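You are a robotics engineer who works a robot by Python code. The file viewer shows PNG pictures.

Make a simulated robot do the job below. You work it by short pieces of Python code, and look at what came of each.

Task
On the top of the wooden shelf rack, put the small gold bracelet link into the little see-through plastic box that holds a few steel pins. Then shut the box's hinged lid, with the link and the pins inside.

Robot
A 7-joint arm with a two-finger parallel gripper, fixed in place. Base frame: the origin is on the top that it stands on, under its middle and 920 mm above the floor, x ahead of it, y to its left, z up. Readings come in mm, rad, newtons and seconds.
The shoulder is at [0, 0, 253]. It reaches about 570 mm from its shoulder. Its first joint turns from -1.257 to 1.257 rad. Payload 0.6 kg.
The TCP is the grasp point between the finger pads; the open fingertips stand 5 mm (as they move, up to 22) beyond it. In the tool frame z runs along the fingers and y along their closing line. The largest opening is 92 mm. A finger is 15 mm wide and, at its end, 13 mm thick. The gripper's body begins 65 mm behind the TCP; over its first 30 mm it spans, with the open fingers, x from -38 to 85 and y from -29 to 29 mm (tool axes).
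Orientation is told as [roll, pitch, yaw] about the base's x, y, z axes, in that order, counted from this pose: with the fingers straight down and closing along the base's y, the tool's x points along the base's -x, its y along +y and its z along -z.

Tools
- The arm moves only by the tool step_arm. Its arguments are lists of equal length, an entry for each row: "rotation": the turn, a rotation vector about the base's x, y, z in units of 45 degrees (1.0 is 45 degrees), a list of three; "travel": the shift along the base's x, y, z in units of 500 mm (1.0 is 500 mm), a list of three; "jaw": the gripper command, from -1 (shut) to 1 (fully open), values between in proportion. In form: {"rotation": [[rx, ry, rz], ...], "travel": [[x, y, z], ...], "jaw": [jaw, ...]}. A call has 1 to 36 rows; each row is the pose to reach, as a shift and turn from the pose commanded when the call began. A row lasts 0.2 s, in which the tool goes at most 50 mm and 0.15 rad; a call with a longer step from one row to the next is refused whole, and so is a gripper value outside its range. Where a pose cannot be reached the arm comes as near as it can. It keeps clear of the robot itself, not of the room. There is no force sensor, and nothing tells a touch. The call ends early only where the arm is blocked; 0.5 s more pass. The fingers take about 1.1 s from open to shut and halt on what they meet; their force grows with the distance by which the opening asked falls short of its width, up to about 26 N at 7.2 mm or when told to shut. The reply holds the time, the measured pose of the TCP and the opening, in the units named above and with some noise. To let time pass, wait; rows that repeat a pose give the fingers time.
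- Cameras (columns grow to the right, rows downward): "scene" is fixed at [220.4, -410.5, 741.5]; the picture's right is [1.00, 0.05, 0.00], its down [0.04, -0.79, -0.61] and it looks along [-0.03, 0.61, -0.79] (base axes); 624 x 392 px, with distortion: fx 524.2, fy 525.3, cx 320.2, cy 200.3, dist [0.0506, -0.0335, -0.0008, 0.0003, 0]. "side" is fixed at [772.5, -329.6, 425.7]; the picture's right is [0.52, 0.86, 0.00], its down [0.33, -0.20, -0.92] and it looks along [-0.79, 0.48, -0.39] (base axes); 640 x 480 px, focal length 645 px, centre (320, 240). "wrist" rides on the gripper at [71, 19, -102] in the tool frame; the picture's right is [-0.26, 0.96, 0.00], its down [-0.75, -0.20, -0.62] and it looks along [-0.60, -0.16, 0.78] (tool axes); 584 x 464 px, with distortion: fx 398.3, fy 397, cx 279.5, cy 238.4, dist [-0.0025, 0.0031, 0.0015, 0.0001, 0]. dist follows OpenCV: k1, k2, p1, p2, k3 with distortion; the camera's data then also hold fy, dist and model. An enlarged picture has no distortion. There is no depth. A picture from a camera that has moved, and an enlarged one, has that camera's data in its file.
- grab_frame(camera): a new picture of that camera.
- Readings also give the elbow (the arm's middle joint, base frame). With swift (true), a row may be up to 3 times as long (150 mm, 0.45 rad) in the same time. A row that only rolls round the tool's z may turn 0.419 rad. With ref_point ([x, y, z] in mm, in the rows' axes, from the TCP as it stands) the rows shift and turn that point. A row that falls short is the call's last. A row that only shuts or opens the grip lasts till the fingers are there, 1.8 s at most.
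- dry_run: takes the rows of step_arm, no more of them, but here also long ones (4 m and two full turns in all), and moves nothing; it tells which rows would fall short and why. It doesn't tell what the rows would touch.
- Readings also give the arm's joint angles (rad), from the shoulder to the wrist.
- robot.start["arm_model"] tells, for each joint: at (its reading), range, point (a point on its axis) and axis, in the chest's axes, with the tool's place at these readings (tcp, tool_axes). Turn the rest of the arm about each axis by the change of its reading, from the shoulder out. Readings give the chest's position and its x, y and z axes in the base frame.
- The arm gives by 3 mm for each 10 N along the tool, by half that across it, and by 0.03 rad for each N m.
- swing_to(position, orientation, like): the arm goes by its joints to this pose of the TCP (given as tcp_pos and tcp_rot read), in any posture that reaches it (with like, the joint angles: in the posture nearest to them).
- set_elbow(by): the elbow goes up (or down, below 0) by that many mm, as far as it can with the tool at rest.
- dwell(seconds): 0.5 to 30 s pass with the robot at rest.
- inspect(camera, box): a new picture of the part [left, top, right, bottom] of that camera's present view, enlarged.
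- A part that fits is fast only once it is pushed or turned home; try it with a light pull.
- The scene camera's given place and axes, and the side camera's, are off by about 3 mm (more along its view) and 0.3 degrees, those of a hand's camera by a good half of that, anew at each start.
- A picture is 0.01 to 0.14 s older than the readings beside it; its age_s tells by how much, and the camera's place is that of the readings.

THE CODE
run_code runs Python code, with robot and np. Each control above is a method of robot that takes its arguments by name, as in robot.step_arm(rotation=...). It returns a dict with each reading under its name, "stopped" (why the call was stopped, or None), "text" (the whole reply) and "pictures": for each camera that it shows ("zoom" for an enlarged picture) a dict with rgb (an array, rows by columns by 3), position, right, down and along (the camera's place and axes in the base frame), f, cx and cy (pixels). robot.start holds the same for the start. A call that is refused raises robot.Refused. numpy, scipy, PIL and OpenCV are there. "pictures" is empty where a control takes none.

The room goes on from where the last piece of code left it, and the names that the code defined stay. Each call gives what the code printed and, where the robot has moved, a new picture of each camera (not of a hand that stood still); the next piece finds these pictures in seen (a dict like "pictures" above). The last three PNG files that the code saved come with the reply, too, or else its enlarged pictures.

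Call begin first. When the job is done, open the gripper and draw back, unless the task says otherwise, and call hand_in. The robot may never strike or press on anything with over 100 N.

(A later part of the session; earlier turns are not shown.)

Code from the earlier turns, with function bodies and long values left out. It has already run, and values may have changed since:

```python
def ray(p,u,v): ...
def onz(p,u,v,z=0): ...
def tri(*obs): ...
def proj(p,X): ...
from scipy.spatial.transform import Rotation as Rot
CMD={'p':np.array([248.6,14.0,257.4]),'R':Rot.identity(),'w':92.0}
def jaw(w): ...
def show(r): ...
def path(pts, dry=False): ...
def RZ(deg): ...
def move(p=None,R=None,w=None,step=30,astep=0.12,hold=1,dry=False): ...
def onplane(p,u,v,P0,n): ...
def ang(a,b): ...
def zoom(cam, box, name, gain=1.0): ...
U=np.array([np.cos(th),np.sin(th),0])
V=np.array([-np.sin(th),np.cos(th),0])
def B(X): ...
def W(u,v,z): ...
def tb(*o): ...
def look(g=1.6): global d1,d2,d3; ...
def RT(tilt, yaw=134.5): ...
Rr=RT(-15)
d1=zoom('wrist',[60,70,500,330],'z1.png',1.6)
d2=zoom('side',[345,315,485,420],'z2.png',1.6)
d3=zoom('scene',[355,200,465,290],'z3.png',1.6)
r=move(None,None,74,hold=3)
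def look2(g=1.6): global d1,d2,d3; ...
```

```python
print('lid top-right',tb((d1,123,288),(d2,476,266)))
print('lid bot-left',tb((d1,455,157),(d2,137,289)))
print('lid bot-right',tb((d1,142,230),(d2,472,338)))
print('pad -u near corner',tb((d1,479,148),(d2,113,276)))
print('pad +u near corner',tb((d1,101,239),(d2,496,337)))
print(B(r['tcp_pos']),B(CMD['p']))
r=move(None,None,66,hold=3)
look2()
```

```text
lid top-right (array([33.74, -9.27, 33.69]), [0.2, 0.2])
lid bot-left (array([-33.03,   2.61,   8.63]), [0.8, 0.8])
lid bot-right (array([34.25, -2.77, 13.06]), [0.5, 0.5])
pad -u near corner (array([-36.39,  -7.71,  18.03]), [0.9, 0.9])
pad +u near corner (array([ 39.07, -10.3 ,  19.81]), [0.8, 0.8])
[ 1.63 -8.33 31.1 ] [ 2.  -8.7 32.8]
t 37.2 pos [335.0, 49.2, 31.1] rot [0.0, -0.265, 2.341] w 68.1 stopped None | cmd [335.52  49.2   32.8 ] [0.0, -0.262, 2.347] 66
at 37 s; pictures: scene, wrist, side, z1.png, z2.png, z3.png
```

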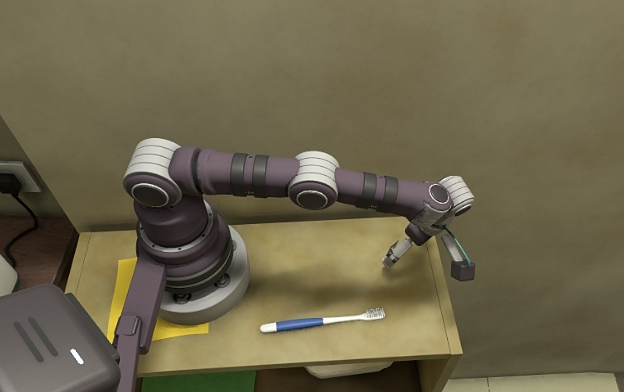

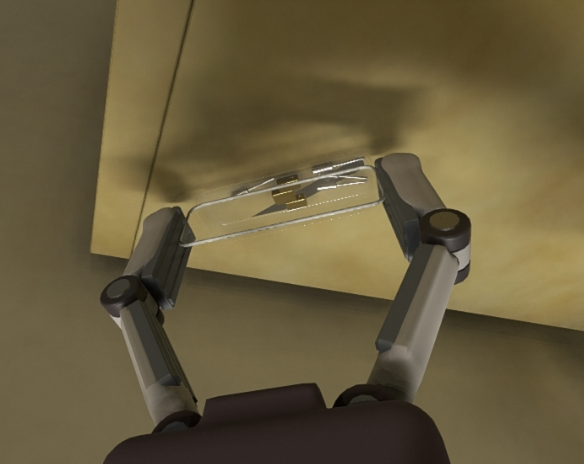

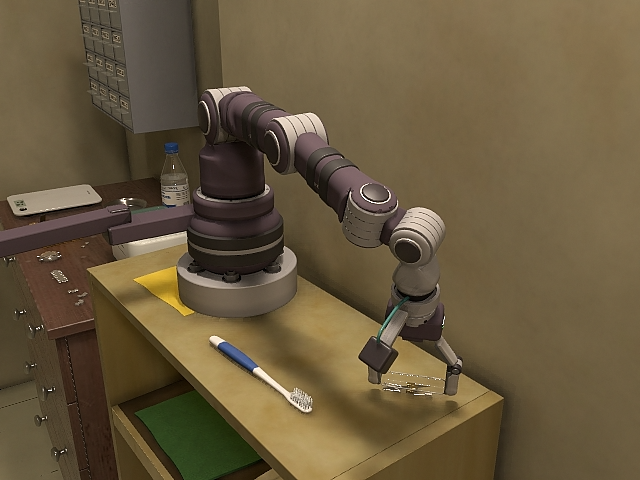

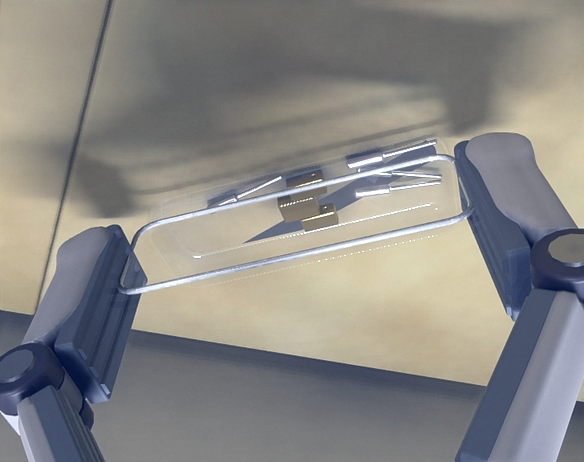

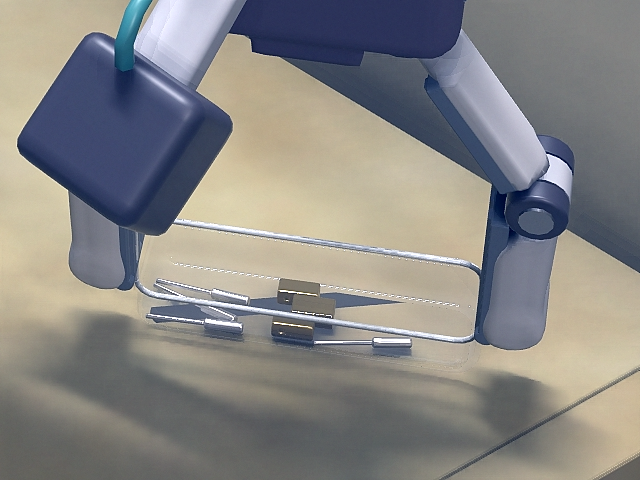

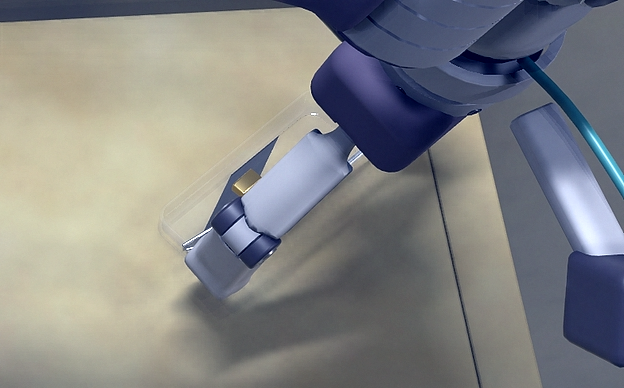

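```python
def swing(H,t0,t1,w,dz=0,n=None,hold=2):
    n=n or int(np.ceil(abs(t1-t0)/2.0))
    p0=CMD['p'].copy();pts=[]
    for i in range(1,n+1):
        t=t0+(t1-t0)*i/n
        Q=Rot.from_rotvec(-np.radians(t-t0)*U)
        pts.append((H+Q.apply(p0-H)+np.array([0,0,dz*min(1,2*i/n)]),RT(t),w))
    pts+=[pts[-1]]*hold
    return path(pts)
H=CMD['p']+6.3*V+np.array([0,0,-22.0])
r=swing(H,-15,-2,66,dz=0.5); H[2]+=0.5
print(B(r['tcp_pos']),B(CMD['p']),r['elbow'])
look2()
```

```text
t 39.1 pos [330.8, 53.4, 34.1] rot [0.002, -0.036, 2.349] w 68.1 stopped None | cmd [331.94  52.84  34.15] [0.0, -0.035, 2.347] 66
[ 1.58 -2.39 34.1 ] [ 2.   -3.59 34.15] [180.3, 38.1, 310.6]
at 39 s; pictures: scene, wrist, side, z1.png, z2.png, z3.png
```

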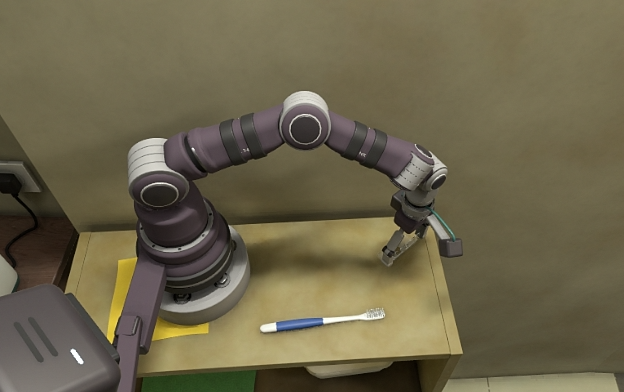

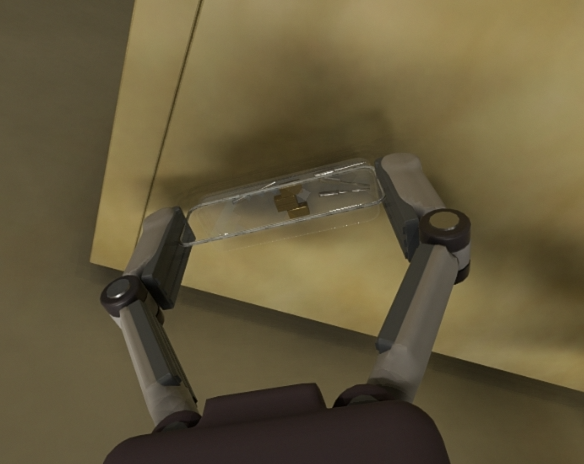

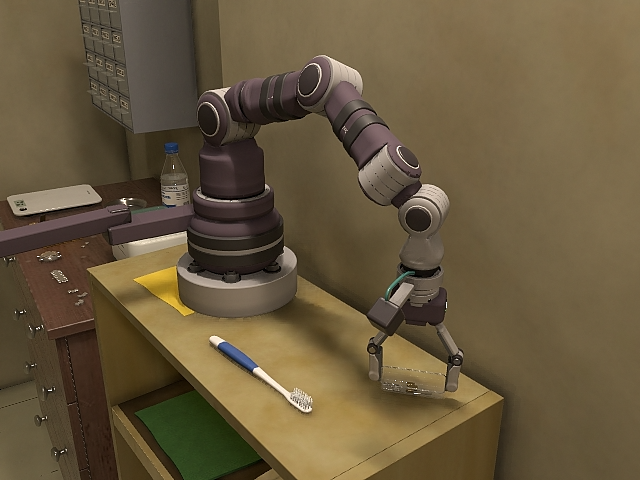

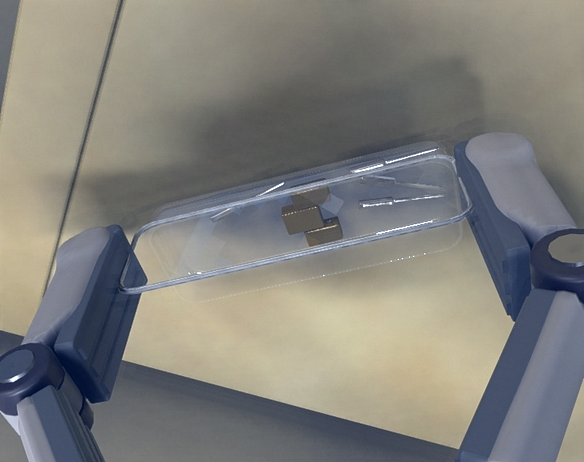

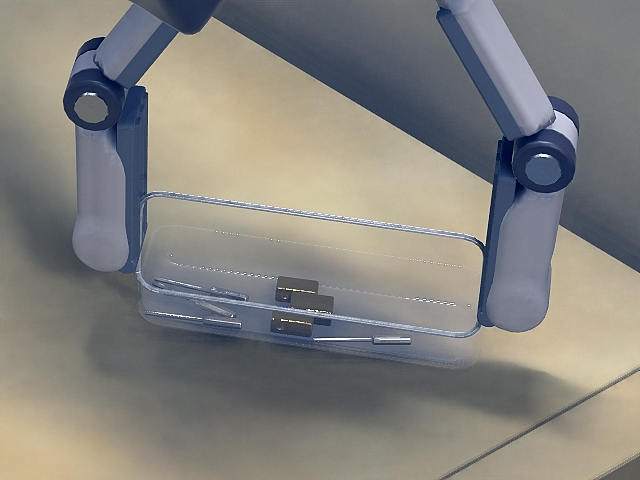

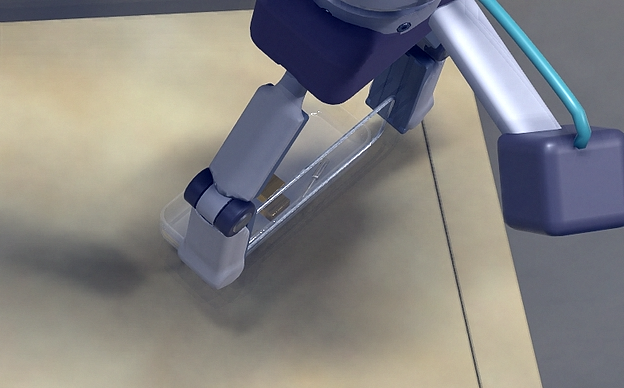

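```python
r=swing(H,-2,13,66,dz=-0.6); H[2]-=0.6
print(B(r['tcp_pos']),B(CMD['p']),r['elbow'])
look2()
```

```text
t 42.1 pos [329.0, 43.5, 32.7] rot [0.002, 0.191, 2.347] w 68.1 stopped stopped in row 9: the arm was blocked; the commanded pose is now the measured one | cmd [327.77  57.09  33.08] [0.0, 0.227, 2.347] 66
time_s: 42.1
tcp_pos: [329.0, 43.5, 32.7]
tcp_rot: [0.002, 0.191, 2.347]
width: 68.1
joint angles: [-0.578, 1.089, -0.686, 1.412, -0.52, 0.574, -1.775]
elbow: [155.9, 84.7, 325.4]
joints allow a turn about the tool's z of: [5.934, -1.745]
chest position: [-0.5, 0.5, 253.1]
chest axes: [[1.0, 0.0, 0.0], [0.0, 1.0, 0.0], [0.0, 0.0, 1.0]]
stopped in row 9: the arm was blocked; the commanded pose is now the measured one
[-6.65 -8.19 32.7 ] [ 2.    2.37 33.08] [155.9, 84.7, 325.4]
at 42 s; pictures: scene, wrist, side, z1.png, z2.png, z3.png
```

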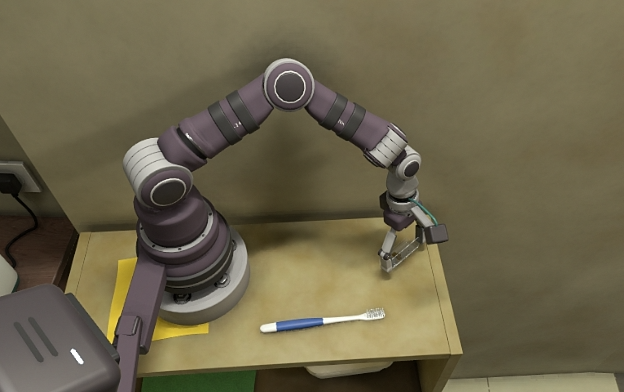

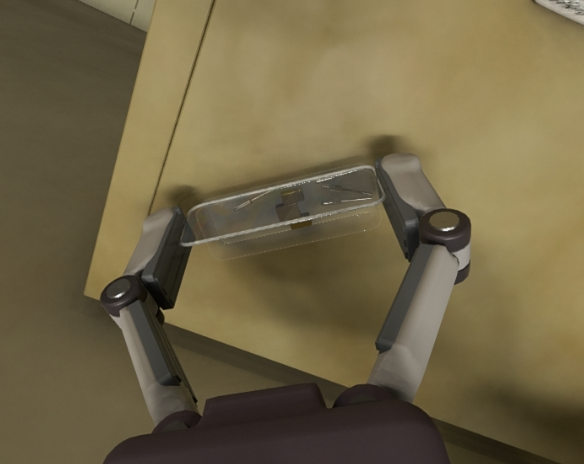

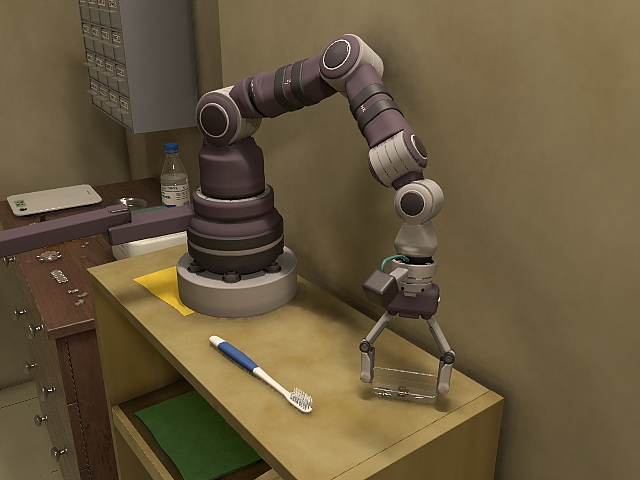

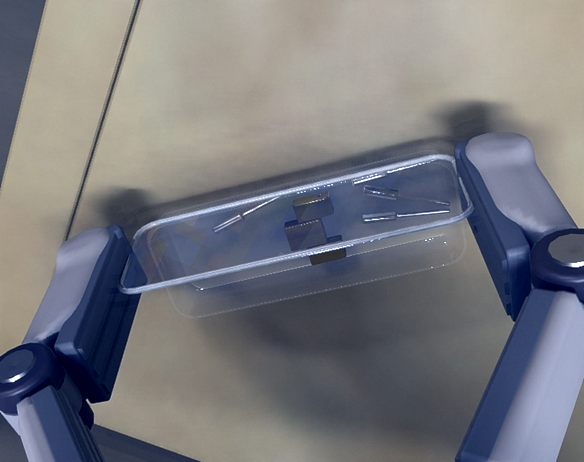

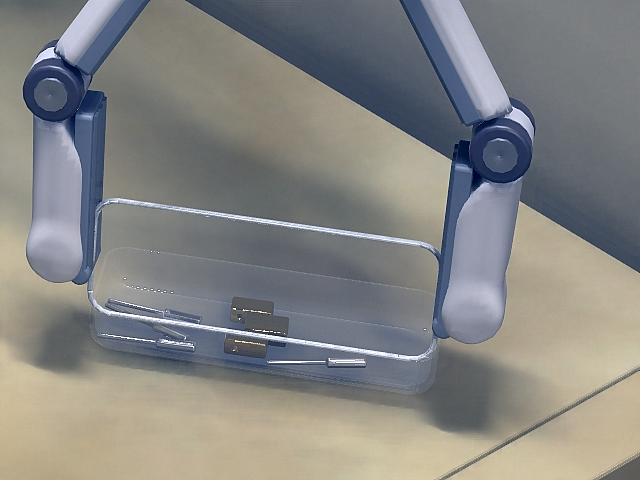

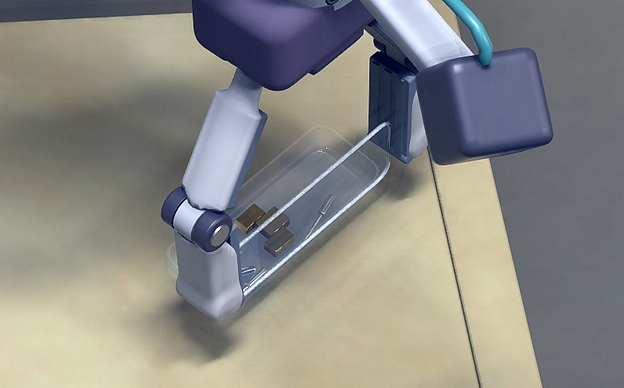

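```python
def rebase(r):
    CMD['p']=np.array(r['tcp_pos'],float);CMD['R']=Rot.from_euler('xyz',r['tcp_rot'])
rebase(r)
_path=path
def path(pts,dry=False):
    r=_path(pts,dry)
    if not dry:
        print('   elbow',r['elbow'],'q',r['joint angles'])
        if r['stopped']: rebase(r)
    return r
r=move(None,None,78,hold=2)
r=robot.set_elbow(by=15);print(r['text'])
look2()
```

```text
t 43.0 pos [329.1, 43.4, 32.7] rot [0.002, 0.191, 2.347] w 77.6 stopped None | cmd [329.   43.5  32.7] [0.002, 0.191, 2.347] 78
   elbow [154.4, 83.9, 322.0] q [-0.578, 1.089, -0.686, 1.412, -0.52, 0.572, -1.775]
time_s: 44.1
tcp_pos: [329.0, 43.5, 32.7]
tcp_rot: [0.002, 0.191, 2.347]
width: 77.6
joint angles: [-0.475, 1.019, -0.443, 1.44, -0.257, 0.611, -1.939]
elbow: [158.2, 67.0, 334.6]
chest position: [-0.5, 0.5, 253.1]
chest axes: [[1.0, 0.0, 0.0], [0.0, 1.0, 0.0], [0.0, 0.0, 1.0]]
at 44 s; pictures: scene, wrist, side, z1.png, z2.png, z3.png
```

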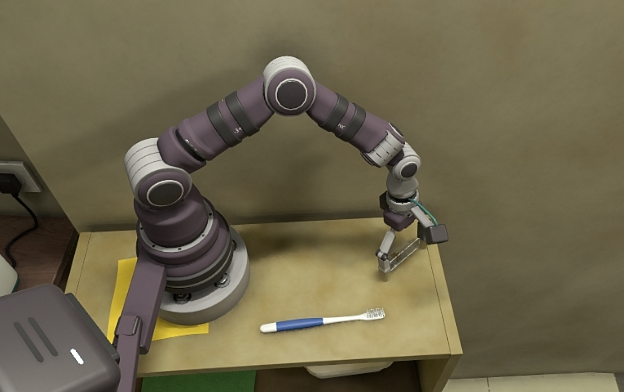

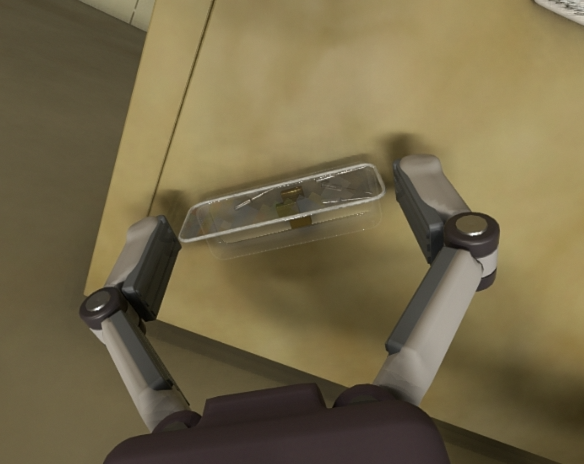

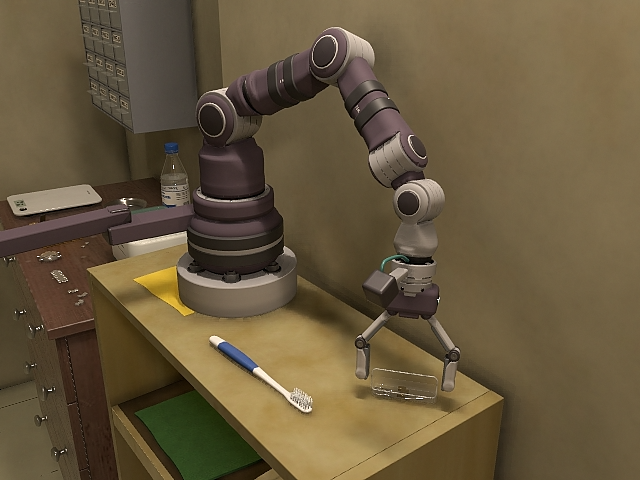

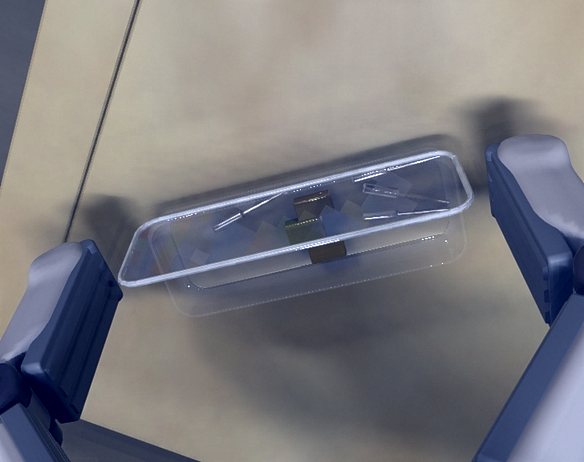

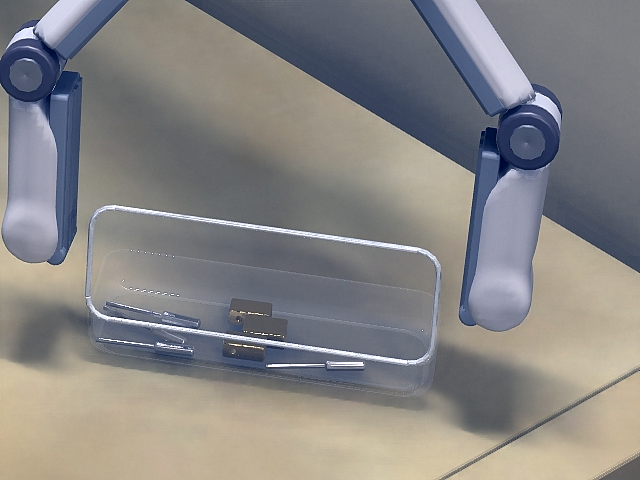

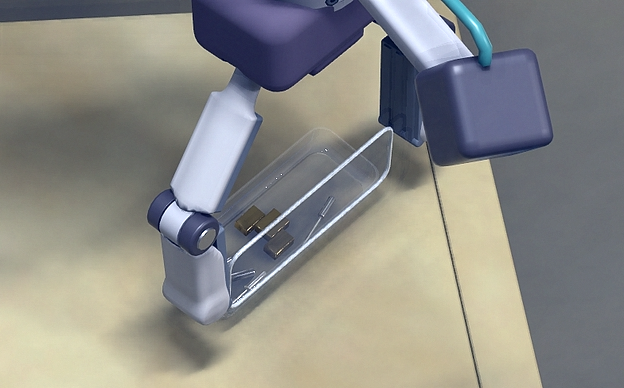

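```python
print('lid top-left',tb((d1,468,207),(d2,96,211)))
print('lid top-right',tb((d1,121,283),(d2,434,254)))
print('lid bot-left',tb((d1,451,155),(d2,93,309)))
print('lid bot-right',tb((d1,141,227),(d2,428,359)))
print('pad -u near corner',tb((d1,491,151),(d2,56,259)))
print('pad +u near corner',tb((d1,88,245),(d2,466,318)))
print(B(r['tcp_pos']),B(CMD['p']))
r=move(CMD['p']+np.array([0,0,3.])-2*V,RT(0),78,astep=0.04,hold=1)
r=move(CMD['p']-1*V,RT(-13),78,astep=0.04,hold=2)
print(B(r['tcp_pos']),B(CMD['p']))
look2()
```

```text
lid top-left (array([-40.34,  -8.18,  33.25]), [0.9, 0.9])
lid top-right (array([25.34, -8.53, 34.51]), [0.3, 0.3])
lid bot-left (array([-40.52, -10.37,  11.39]), [0.2, 0.2])
lid bot-right (array([ 26.25, -10.51,  11.61]), [0.1, 0.1])
pad -u near corner (array([-46.98, -14.04,  24.53]), [1.0, 1.0])
pad +u near corner (array([ 32.85, -13.97,  24.83]), [0.0, 0.0])
[-6.65 -8.19 32.7 ] [-6.65 -8.19 32.7 ]
t 45.8 pos [330.9, 41.6, 35.3] rot [0.001, 0.003, 2.347] w 77.6 stopped None | cmd [330.4   42.07  35.7 ] [0.0, 0.0, 2.347] 78
   elbow [174.1, 37.2, 324.6] q [-0.253, 1.077, -0.326, 1.22, -0.426, 0.82, -1.932]
t 47.6 pos [330.9, 41.6, 36.6] rot [-0.002, -0.226, 2.349] w 77.6 stopped None | cmd [331.1   41.36  35.7 ] [0.0, -0.227, 2.347] 78
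   elbow [184.9, -2.0, 288.4] q [0.014, 1.271, -0.045, 0.817, -0.527, 1.168, -1.904]
[ -6.62 -10.88  36.6 ] [ -6.65 -11.19  35.7 ]
at 48 s; pictures: scene, wrist, side, z1.png, z2.png, z3.png
```

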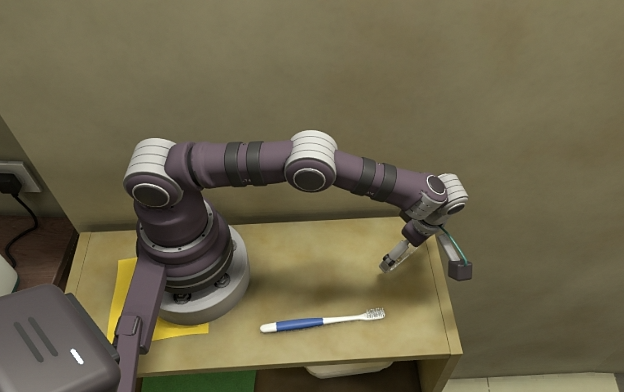

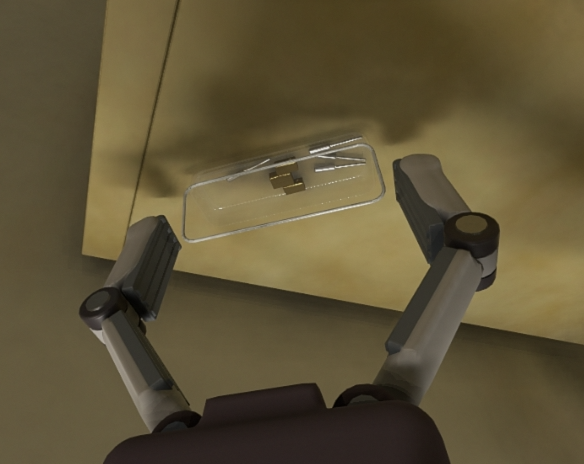

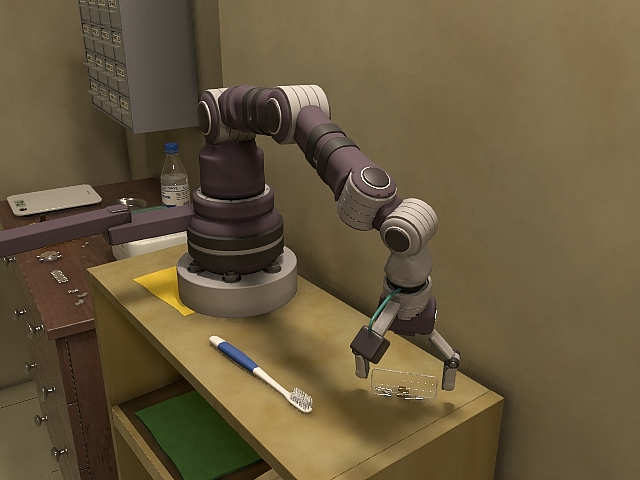

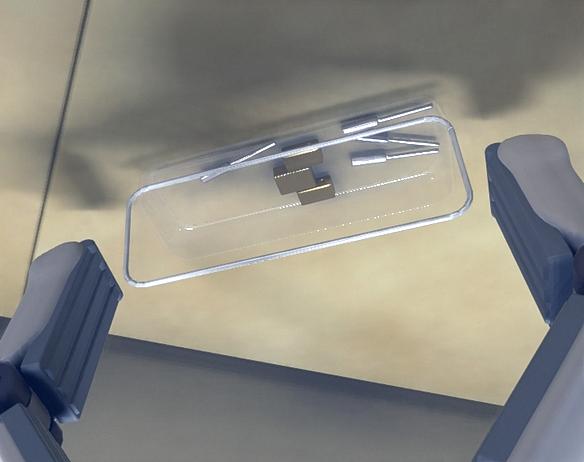

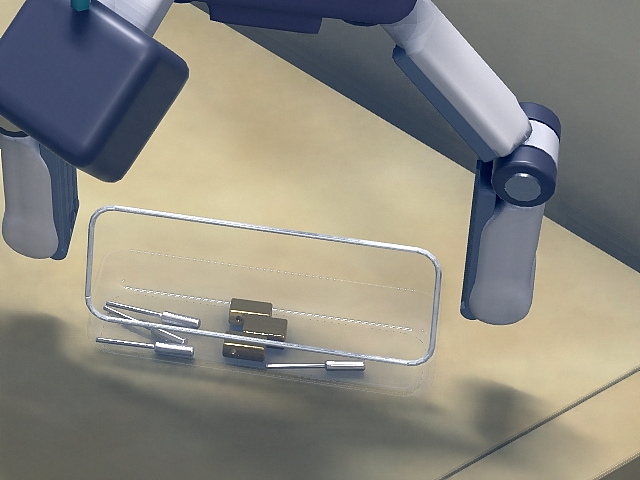

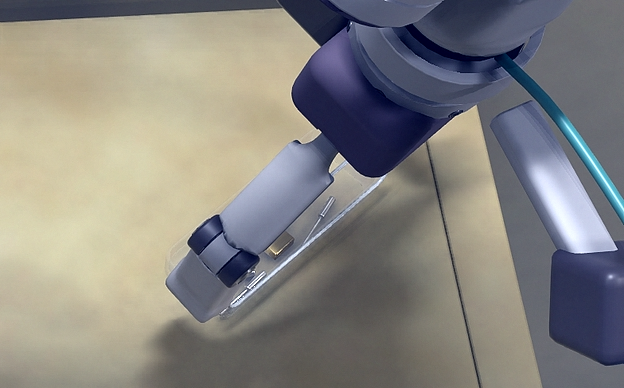

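```python
print('lid top-left',tb((d1,468,207),(d2,96,211)))
print('lid top-right',tb((d1,130,283),(d2,434,254)))
print('lid bot-left',tb((d1,449,121),(d2,93,309)))
print('lid bot-right',tb((d1,134,195),(d2,428,359)))
print('pad -u near corner',tb((d1,491,151),(d2,60,256)))
print('pad +u near corner',tb((d1,88,245),(d2,467,314)))
move(W(-6.8,-13,33.5),RT(-18),78,astep=0.04,hold=1,dry=True)
r=move(W(-6.8,-13,33.5),RT(-18),78,astep=0.04,hold=1)
r=move(None,None,73,hold=2)
look2()
```

```text
lid top-left (array([-41.24,  -5.98,  31.81]), [0.3, 0.3])
lid top-right (array([25.5 , -7.49, 33.94]), [0.1, 0.1])
lid bot-left (array([-41.61,  -7.75,   9.45]), [0.5, 0.5])
lid bot-right (array([26.1 , -9.14, 10.53]), [0.0, 0.0])
pad -u near corner (array([-47.83,  -8.85,  21.8 ]), [0.2, 0.2])
pad +u near corner (array([ 33.12, -12.34,  25.18]), [0.5, 0.5])
every row is in reach
t 48.7 pos [331.7, 39.9, 34.3] rot [-0.007, -0.309, 2.35] w 77.6 stopped None | cmd [332.26  39.96  33.5 ] [0.0, -0.314, 2.347] 78
   elbow [190.5, -17.6, 256.3] q [0.093, 1.415, 0.117, 0.572, -0.468, 1.361, -1.965]
t 49.6 pos [331.7, 39.7, 34.3] rot [-0.002, -0.316, 2.35] w 72.5 stopped None | cmd [332.26  39.96  33.5 ] [0.0, -0.314, 2.347] 73
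   elbow [191.9, -16.2, 259.3] q [0.093, 1.429, 0.129, 0.545, -0.45, 1.384, -1.974]
at 50 s; pictures: scene, wrist, side, z1.png, z2.png, z3.png
```

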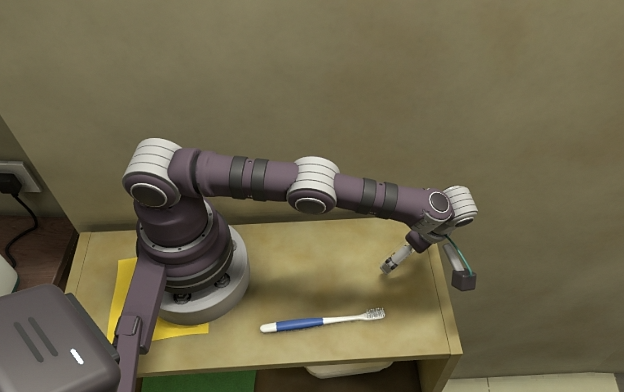

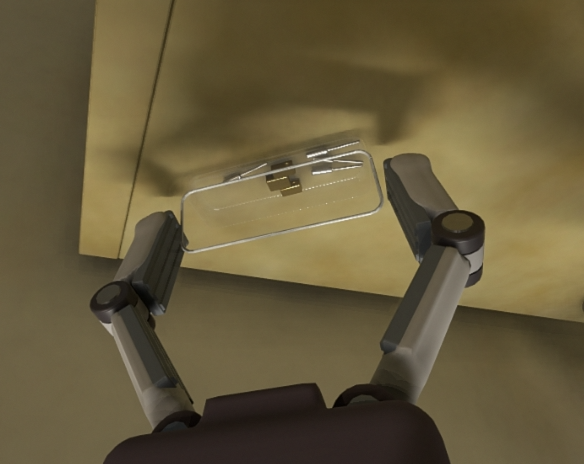

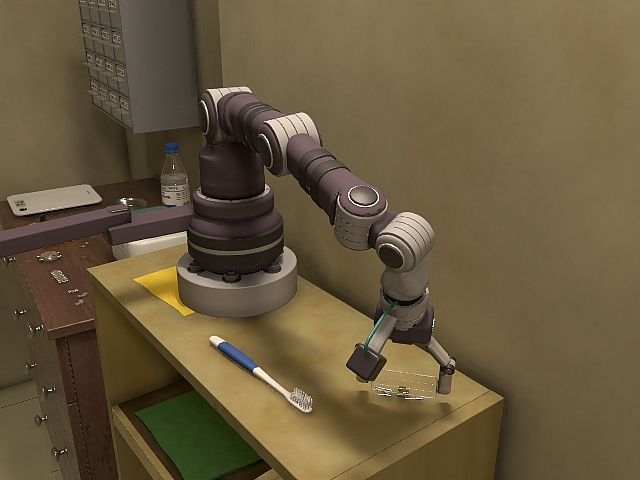

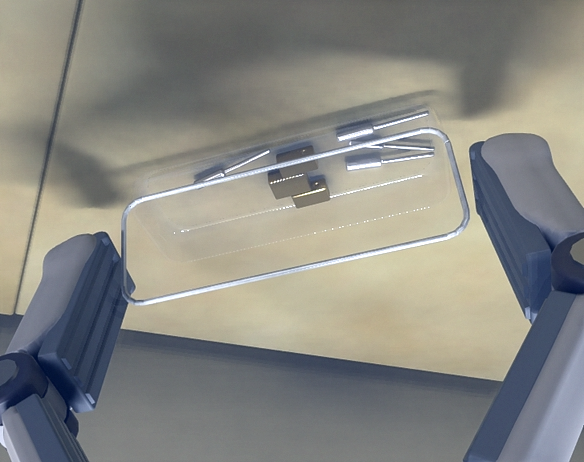

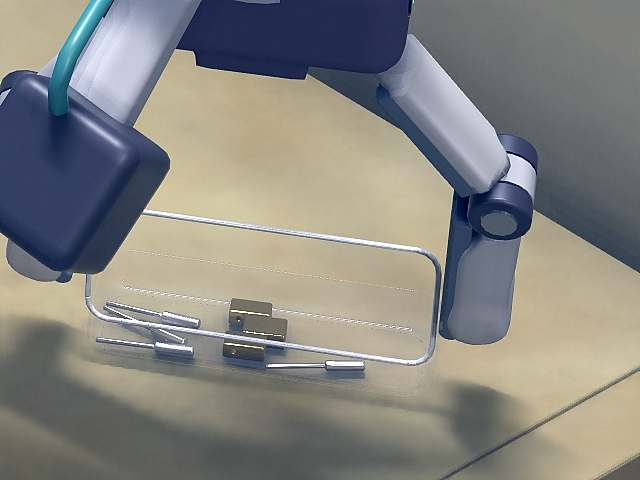

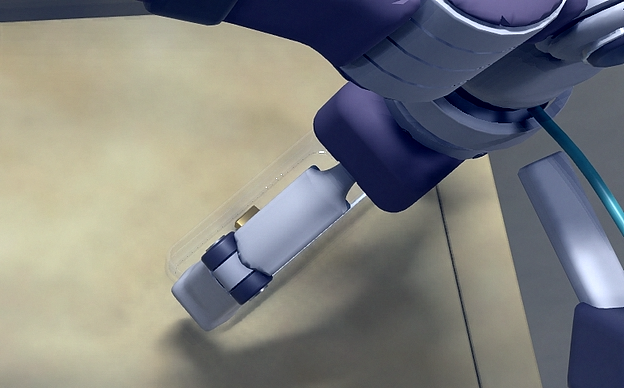

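```python
r=move(CMD['p']+1.3*U,None,73,hold=1)
r=move(None,None,66,hold=3)
H=W(-5.5,-11.3,10)
r=swing(H,-18,-7,66,dz=0.0,hold=1)
if not r['stopped'] and r['elbow'][1]<30:
    r=swing(H,-7,-1,66,hold=1)
    if not r['stopped'] and r['elbow'][1]<42:
        r=swing(H,-1,3,66,hold=2)
print(B(r['tcp_pos']),B(CMD['p']))
look2()
```

```text
t 50.5 pos [332.5, 39.2, 35.1] rot [-0.002, -0.316, 2.35] w 72.5 stopped None | cmd [333.19  40.87  33.5 ] [0.0, -0.314, 2.347] 73
   elbow [195.2, -14.1, 255.8] q [0.091, 1.435, 0.136, 0.531, -0.443, 1.395, -1.977]
t 51.6 pos [332.5, 39.1, 35.3] rot [0.002, -0.312, 2.348] w 67.7 stopped None | cmd [333.19  40.87  33.5 ] [0.0, -0.314, 2.347] 66
   elbow [195.2, -14.1, 255.8] q [0.091, 1.433, 0.134, 0.532, -0.443, 1.395, -1.976]
t 53.3 pos [329.8, 44.4, 34.2] rot [-0.001, -0.122, 2.349] w 67.7 stopped None | cmd [330.02  44.09  33.39] [0.0, -0.122, 2.347] 66
   elbow [182.6, 15.1, 306.9] q [-0.122, 1.168, -0.225, 1.026, -0.541, 0.97, -1.876]
t 54.3 pos [328.0, 45.5, 34.5] rot [-0.005, -0.021, 2.351] w 67.7 stopped None | cmd [328.32  45.83  32.97] [0.0, -0.017, 2.347] 66
   elbow [173.1, 37.6, 320.3] q [-0.258, 1.091, -0.344, 1.208, -0.483, 0.819, -1.894]
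t 55.2 pos [329.2, 48.4, 34.9] rot [-0.002, 0.053, 2.35] w 67.7 stopped None | cmd [327.21  46.96  32.55] [0.0, 0.052, 2.347] 66
   elbow [166.4, 51.0, 330.4] q [-0.349, 1.059, -0.403, 1.297, -0.424, 0.742, -1.901]
[-3.07 -4.84 34.9 ] [-5.5  -4.47 32.55]
at 55 s; pictures: scene, wrist, side, z1.png, z2.png, z3.png
```

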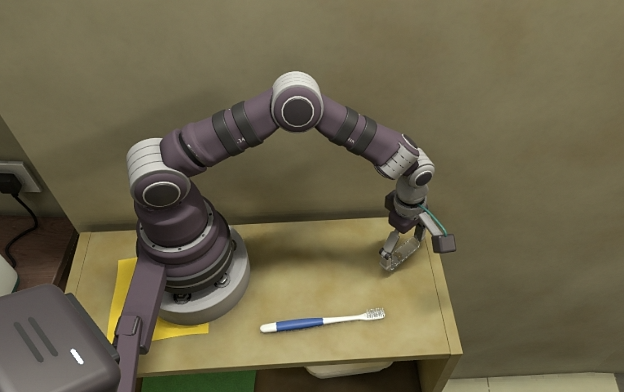

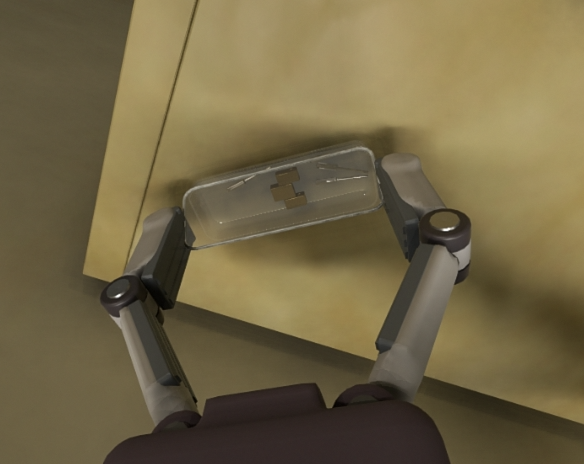

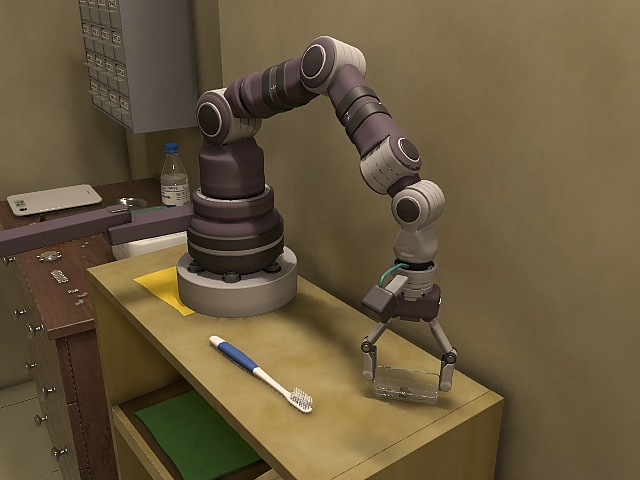

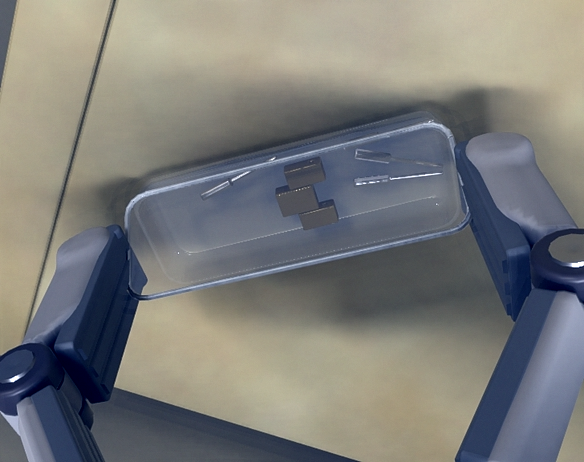

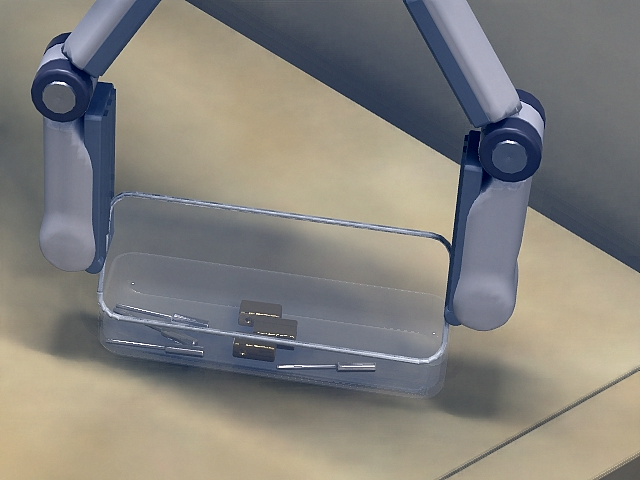

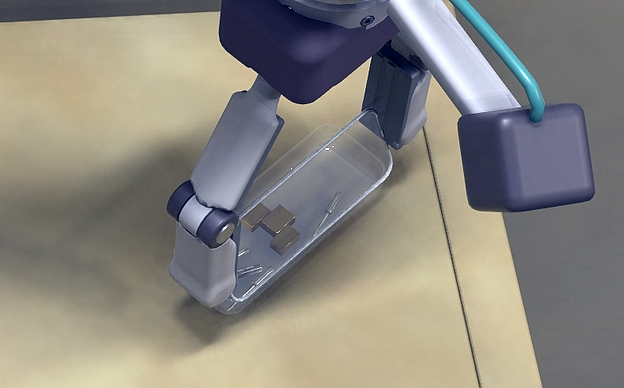

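```python
r=move(None,None,78,hold=2)
look2()
print('lid top-left',tb((d1,466,220),(d2,117,198)))
r=move(W(-5,-6.9,32.4),RT(-17),78,astep=0.05,hold=1)
r=move(None,None,73,hold=2)
print(B(r['tcp_pos']),B(CMD['p']))
look2()
```

```text
t 56.3 pos [329.3, 48.4, 34.9] rot [-0.002, 0.053, 2.351] w 77.6 stopped None | cmd [327.21  46.96  32.55] [0.0, 0.052, 2.347] 78
   elbow [166.4, 51.0, 330.4] q [-0.349, 1.061, -0.403, 1.295, -0.424, 0.744, -1.899]
lid top-left (array([-36.93,  -2.93,  33.5 ]), [0.9, 0.9])
t 58.5 pos [330.0, 45.2, 32.4] rot [-0.005, -0.297, 2.346] w 77.6 stopped None | cmd [329.27  45.57  32.4 ] [0.0, -0.297, 2.347] 78
   elbow [191.4, -13.5, 263.4] q [0.07, 1.389, 0.073, 0.628, -0.527, 1.307, -1.895]
t 59.7 pos [330.2, 45.3, 31.8] rot [-0.005, -0.297, 2.346] w 73.1 stopped None | cmd [329.27  45.57  32.4 ] [0.0, -0.297, 2.347] 73
   elbow [192.4, -12.5, 265.3] q [0.068, 1.389, 0.073, 0.627, -0.525, 1.309, -1.895]
[-4.53 -7.75 31.8 ] [-5.  -6.9 32.4]
at 60 s; pictures: scene, wrist, side, z1.png, z2.png, z3.png
```

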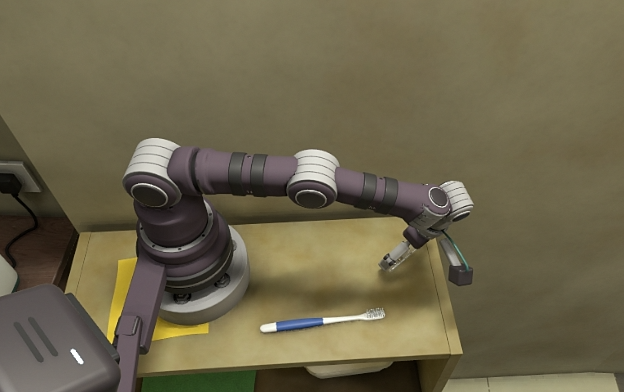

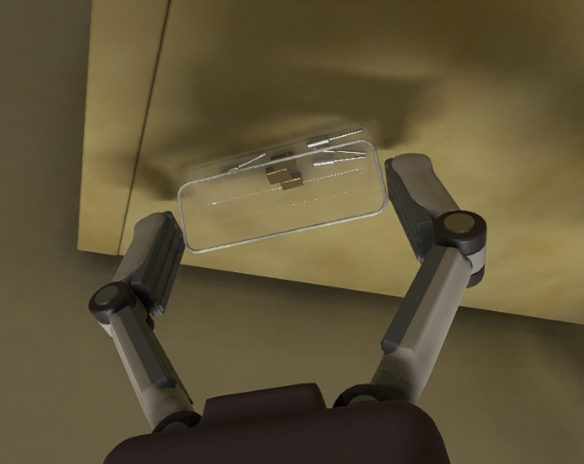

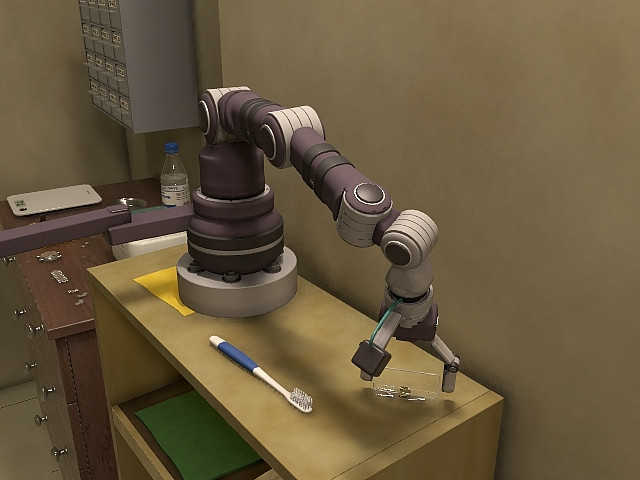

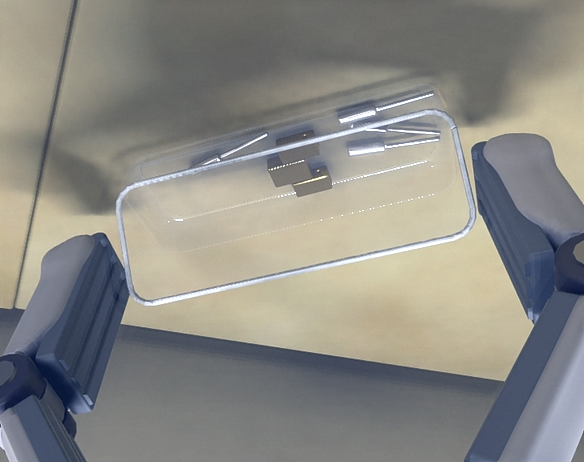

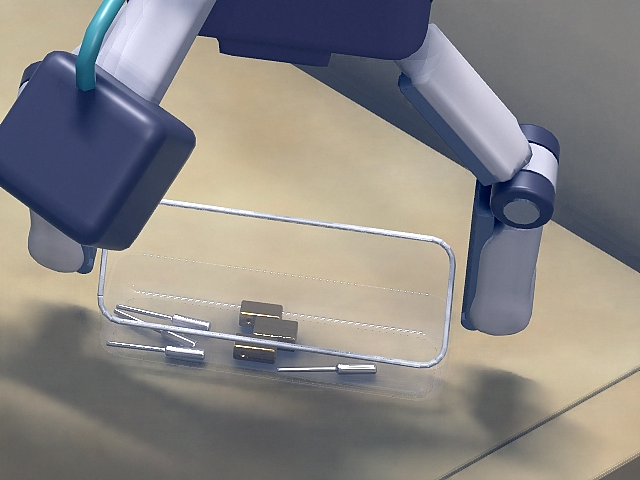

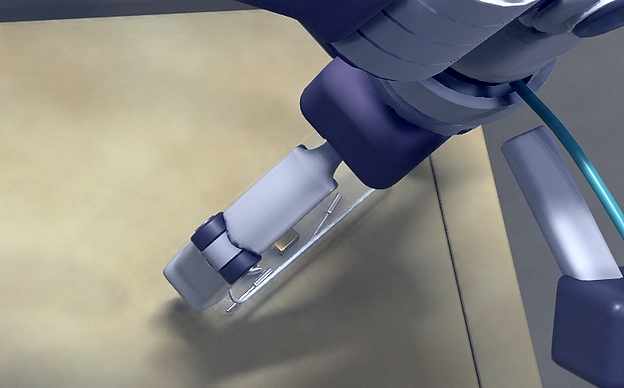

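```python
print('lid top-right',tb((d1,138,299),(d2,450,245)))
print('lid bot-left',tb((d1,449,116),(d2,104,314)))
print('lid bot-right',tb((d1,123,193),(d2,441,363)))
print('pad -u near corner',tb((d1,479,148),(d2,86,268)))
print('pad +u near corner',tb((d1,101,239),(d2,466,325)))
print('pin',tb((d1,268,134),(d2,279,369)))
```

```text
lid top-right (array([28.19, -1.29, 32.12]), [0.3, 0.3])
lid bot-left (array([-38.49,  -6.2 ,   7.66]), [0.6, 0.6])
lid bot-right (array([28.78, -9.83, 10.78]), [0.2, 0.2])
pad -u near corner (array([-42.07,  -7.38,  18.81]), [0.9, 0.9])
pad +u near corner (array([33.02, -9.31, 20.67]), [0.6, 0.6])
pin (array([-2.59, -9.47,  3.51]), [0.5, 0.5])
at 60 s; pictures: none, as the robot has not moved
```

```python
r=move(None,None,66,hold=3)
H=W(-5,-11,9)
r=swing(H,-17,-7,66,dz=-0.4,hold=1);H[2]-=0.4
if not r['stopped'] and r['elbow'][1]<30:
    r=swing(H,-7,-1,66,dz=-0.4,hold=1);H[2]-=0.4
    if not r['stopped'] and r['elbow'][1]<42:
        r=swing(H,-1,3,66,hold=2)
print(B(r['tcp_pos']),B(CMD['p']))
r=move(None,None,78,hold=2)
look2()
```

```text
t 60.9 pos [330.2, 45.3, 31.9] rot [-0.005, -0.297, 2.346] w 67.9 stopped None | cmd [329.27  45.57  32.4 ] [0.0, -0.297, 2.347] 66
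   elbow [192.4, -12.5, 265.3] q [0.068, 1.389, 0.073, 0.627, -0.525, 1.307, -1.895]
t 62.4 pos [328.0, 47.8, 31.9] rot [-0.004, -0.125, 2.349] w 67.9 stopped None | cmd [326.47  48.43  30.93] [0.0, -0.122, 2.347] 66
   elbow [180.7, 20.2, 306.7] q [-0.143, 1.168, -0.255, 1.049, -0.578, 0.941, -1.845]
t 63.6 pos [324.5, 50.4, 30.5] rot [-0.006, -0.016, 2.347] w 67.9 stopped None | cmd [324.86  50.06  29.56] [0.0, -0.017, 2.347] 66
   elbow [174.9, 44.3, 320.6] q [-0.291, 1.094, -0.38, 1.236, -0.506, 0.78, -1.866]
[-5.02 -0.11 30.5 ] [-5.   -0.61 29.56]
t 64.8 pos [324.4, 50.5, 30.4] rot [-0.006, -0.016, 2.347] w 77.8 stopped None | cmd [324.86  50.06  29.56] [0.0, -0.017, 2.347] 78
   elbow [175.1, 42.6, 323.8] q [-0.293, 1.094, -0.38, 1.236, -0.506, 0.78, -1.866]
at 65 s; pictures: scene, wrist, side, z1.png, z2.png, z3.png
```

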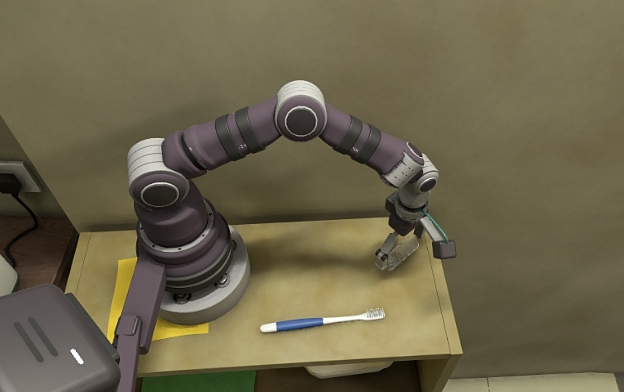

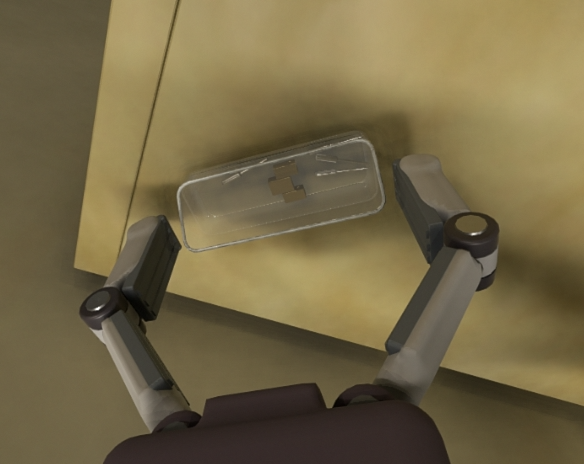

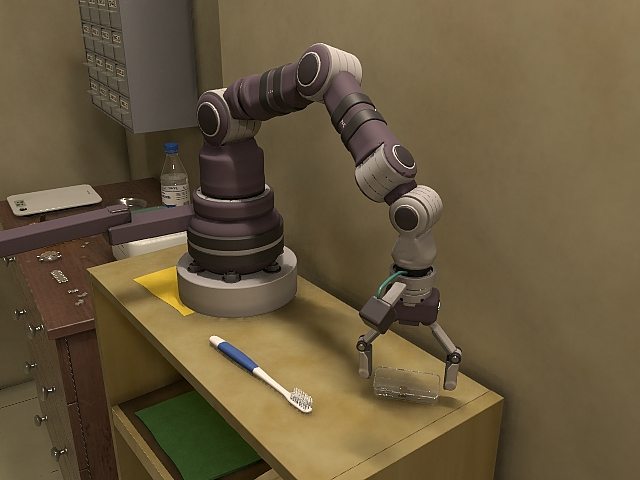

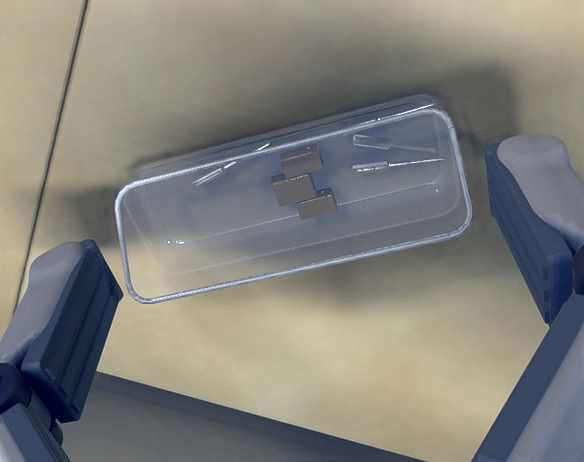

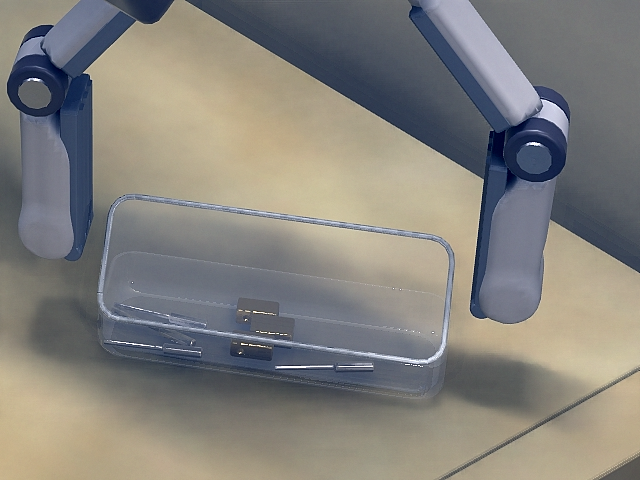

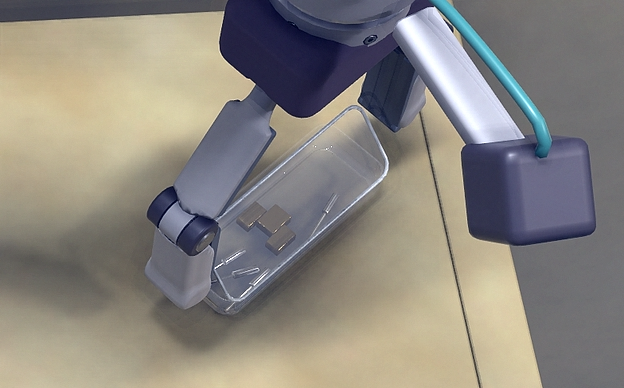

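```python
print('lid top-left',tb((d1,468,225),(d2,117,199)))
print('lid top-right',tb((d1,137,299),(d2,449,242)))
print('lid bot-left',tb((d1,450,115),(d2,104,314)))
print('lid bot-right',tb((d1,122,191),(d2,440,359)))
print('pad -u near corner',tb((d1,491,151),(d2,74,257)))
print('pad +u near corner',tb((d1,88,245),(d2,477,313)))
r=move(W(-5,2,62),RT(-1),78,step=10,hold=0)
r=move(W(-5,2,62),RT(-1),14,hold=4)
print(B(r['tcp_pos']),B(CMD['p']))
look2()
```

```text
lid top-left (array([-38.22,   2.88,  29.35]), [0.5, 0.5])
lid top-right (array([27.48,  5.31, 28.22]), [0.5, 0.5])
lid bot-left (array([-39.08,  -8.31,   9.08]), [0.3, 0.3])
lid bot-right (array([28.02, -9.24, 10.58]), [0.5, 0.5])
pad -u near corner (array([-45.25,  -4.71,  19.13]), [0.6, 0.6])
pad +u near corner (array([34.77, -5.01, 20.27]), [0.2, 0.2])
t 66.1 pos [324.7, 52.8, 60.9] rot [-0.006, -0.016, 2.347] w 77.8 stopped None | cmd [323.03  51.92  62.  ] [0.0, -0.017, 2.347] 78
   elbow [165.6, 43.4, 341.9] q [-0.305, 0.986, -0.386, 1.264, -0.527, 0.86, -1.848]
t 68.3 pos [324.7, 52.8, 60.9] rot [-0.006, -0.016, 2.347] w 14.2 stopped None | cmd [323.03  51.92  62.  ] [0.0, -0.017, 2.347] 14
   elbow [164.5, 43.8, 339.8] q [-0.304, 0.986, -0.384, 1.264, -0.527, 0.862, -1.848]
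[-3.19  1.46 60.9 ] [-5.  2. 62.]
at 68 s; pictures: scene, wrist, side, z1.png, z2.png, z3.png
```

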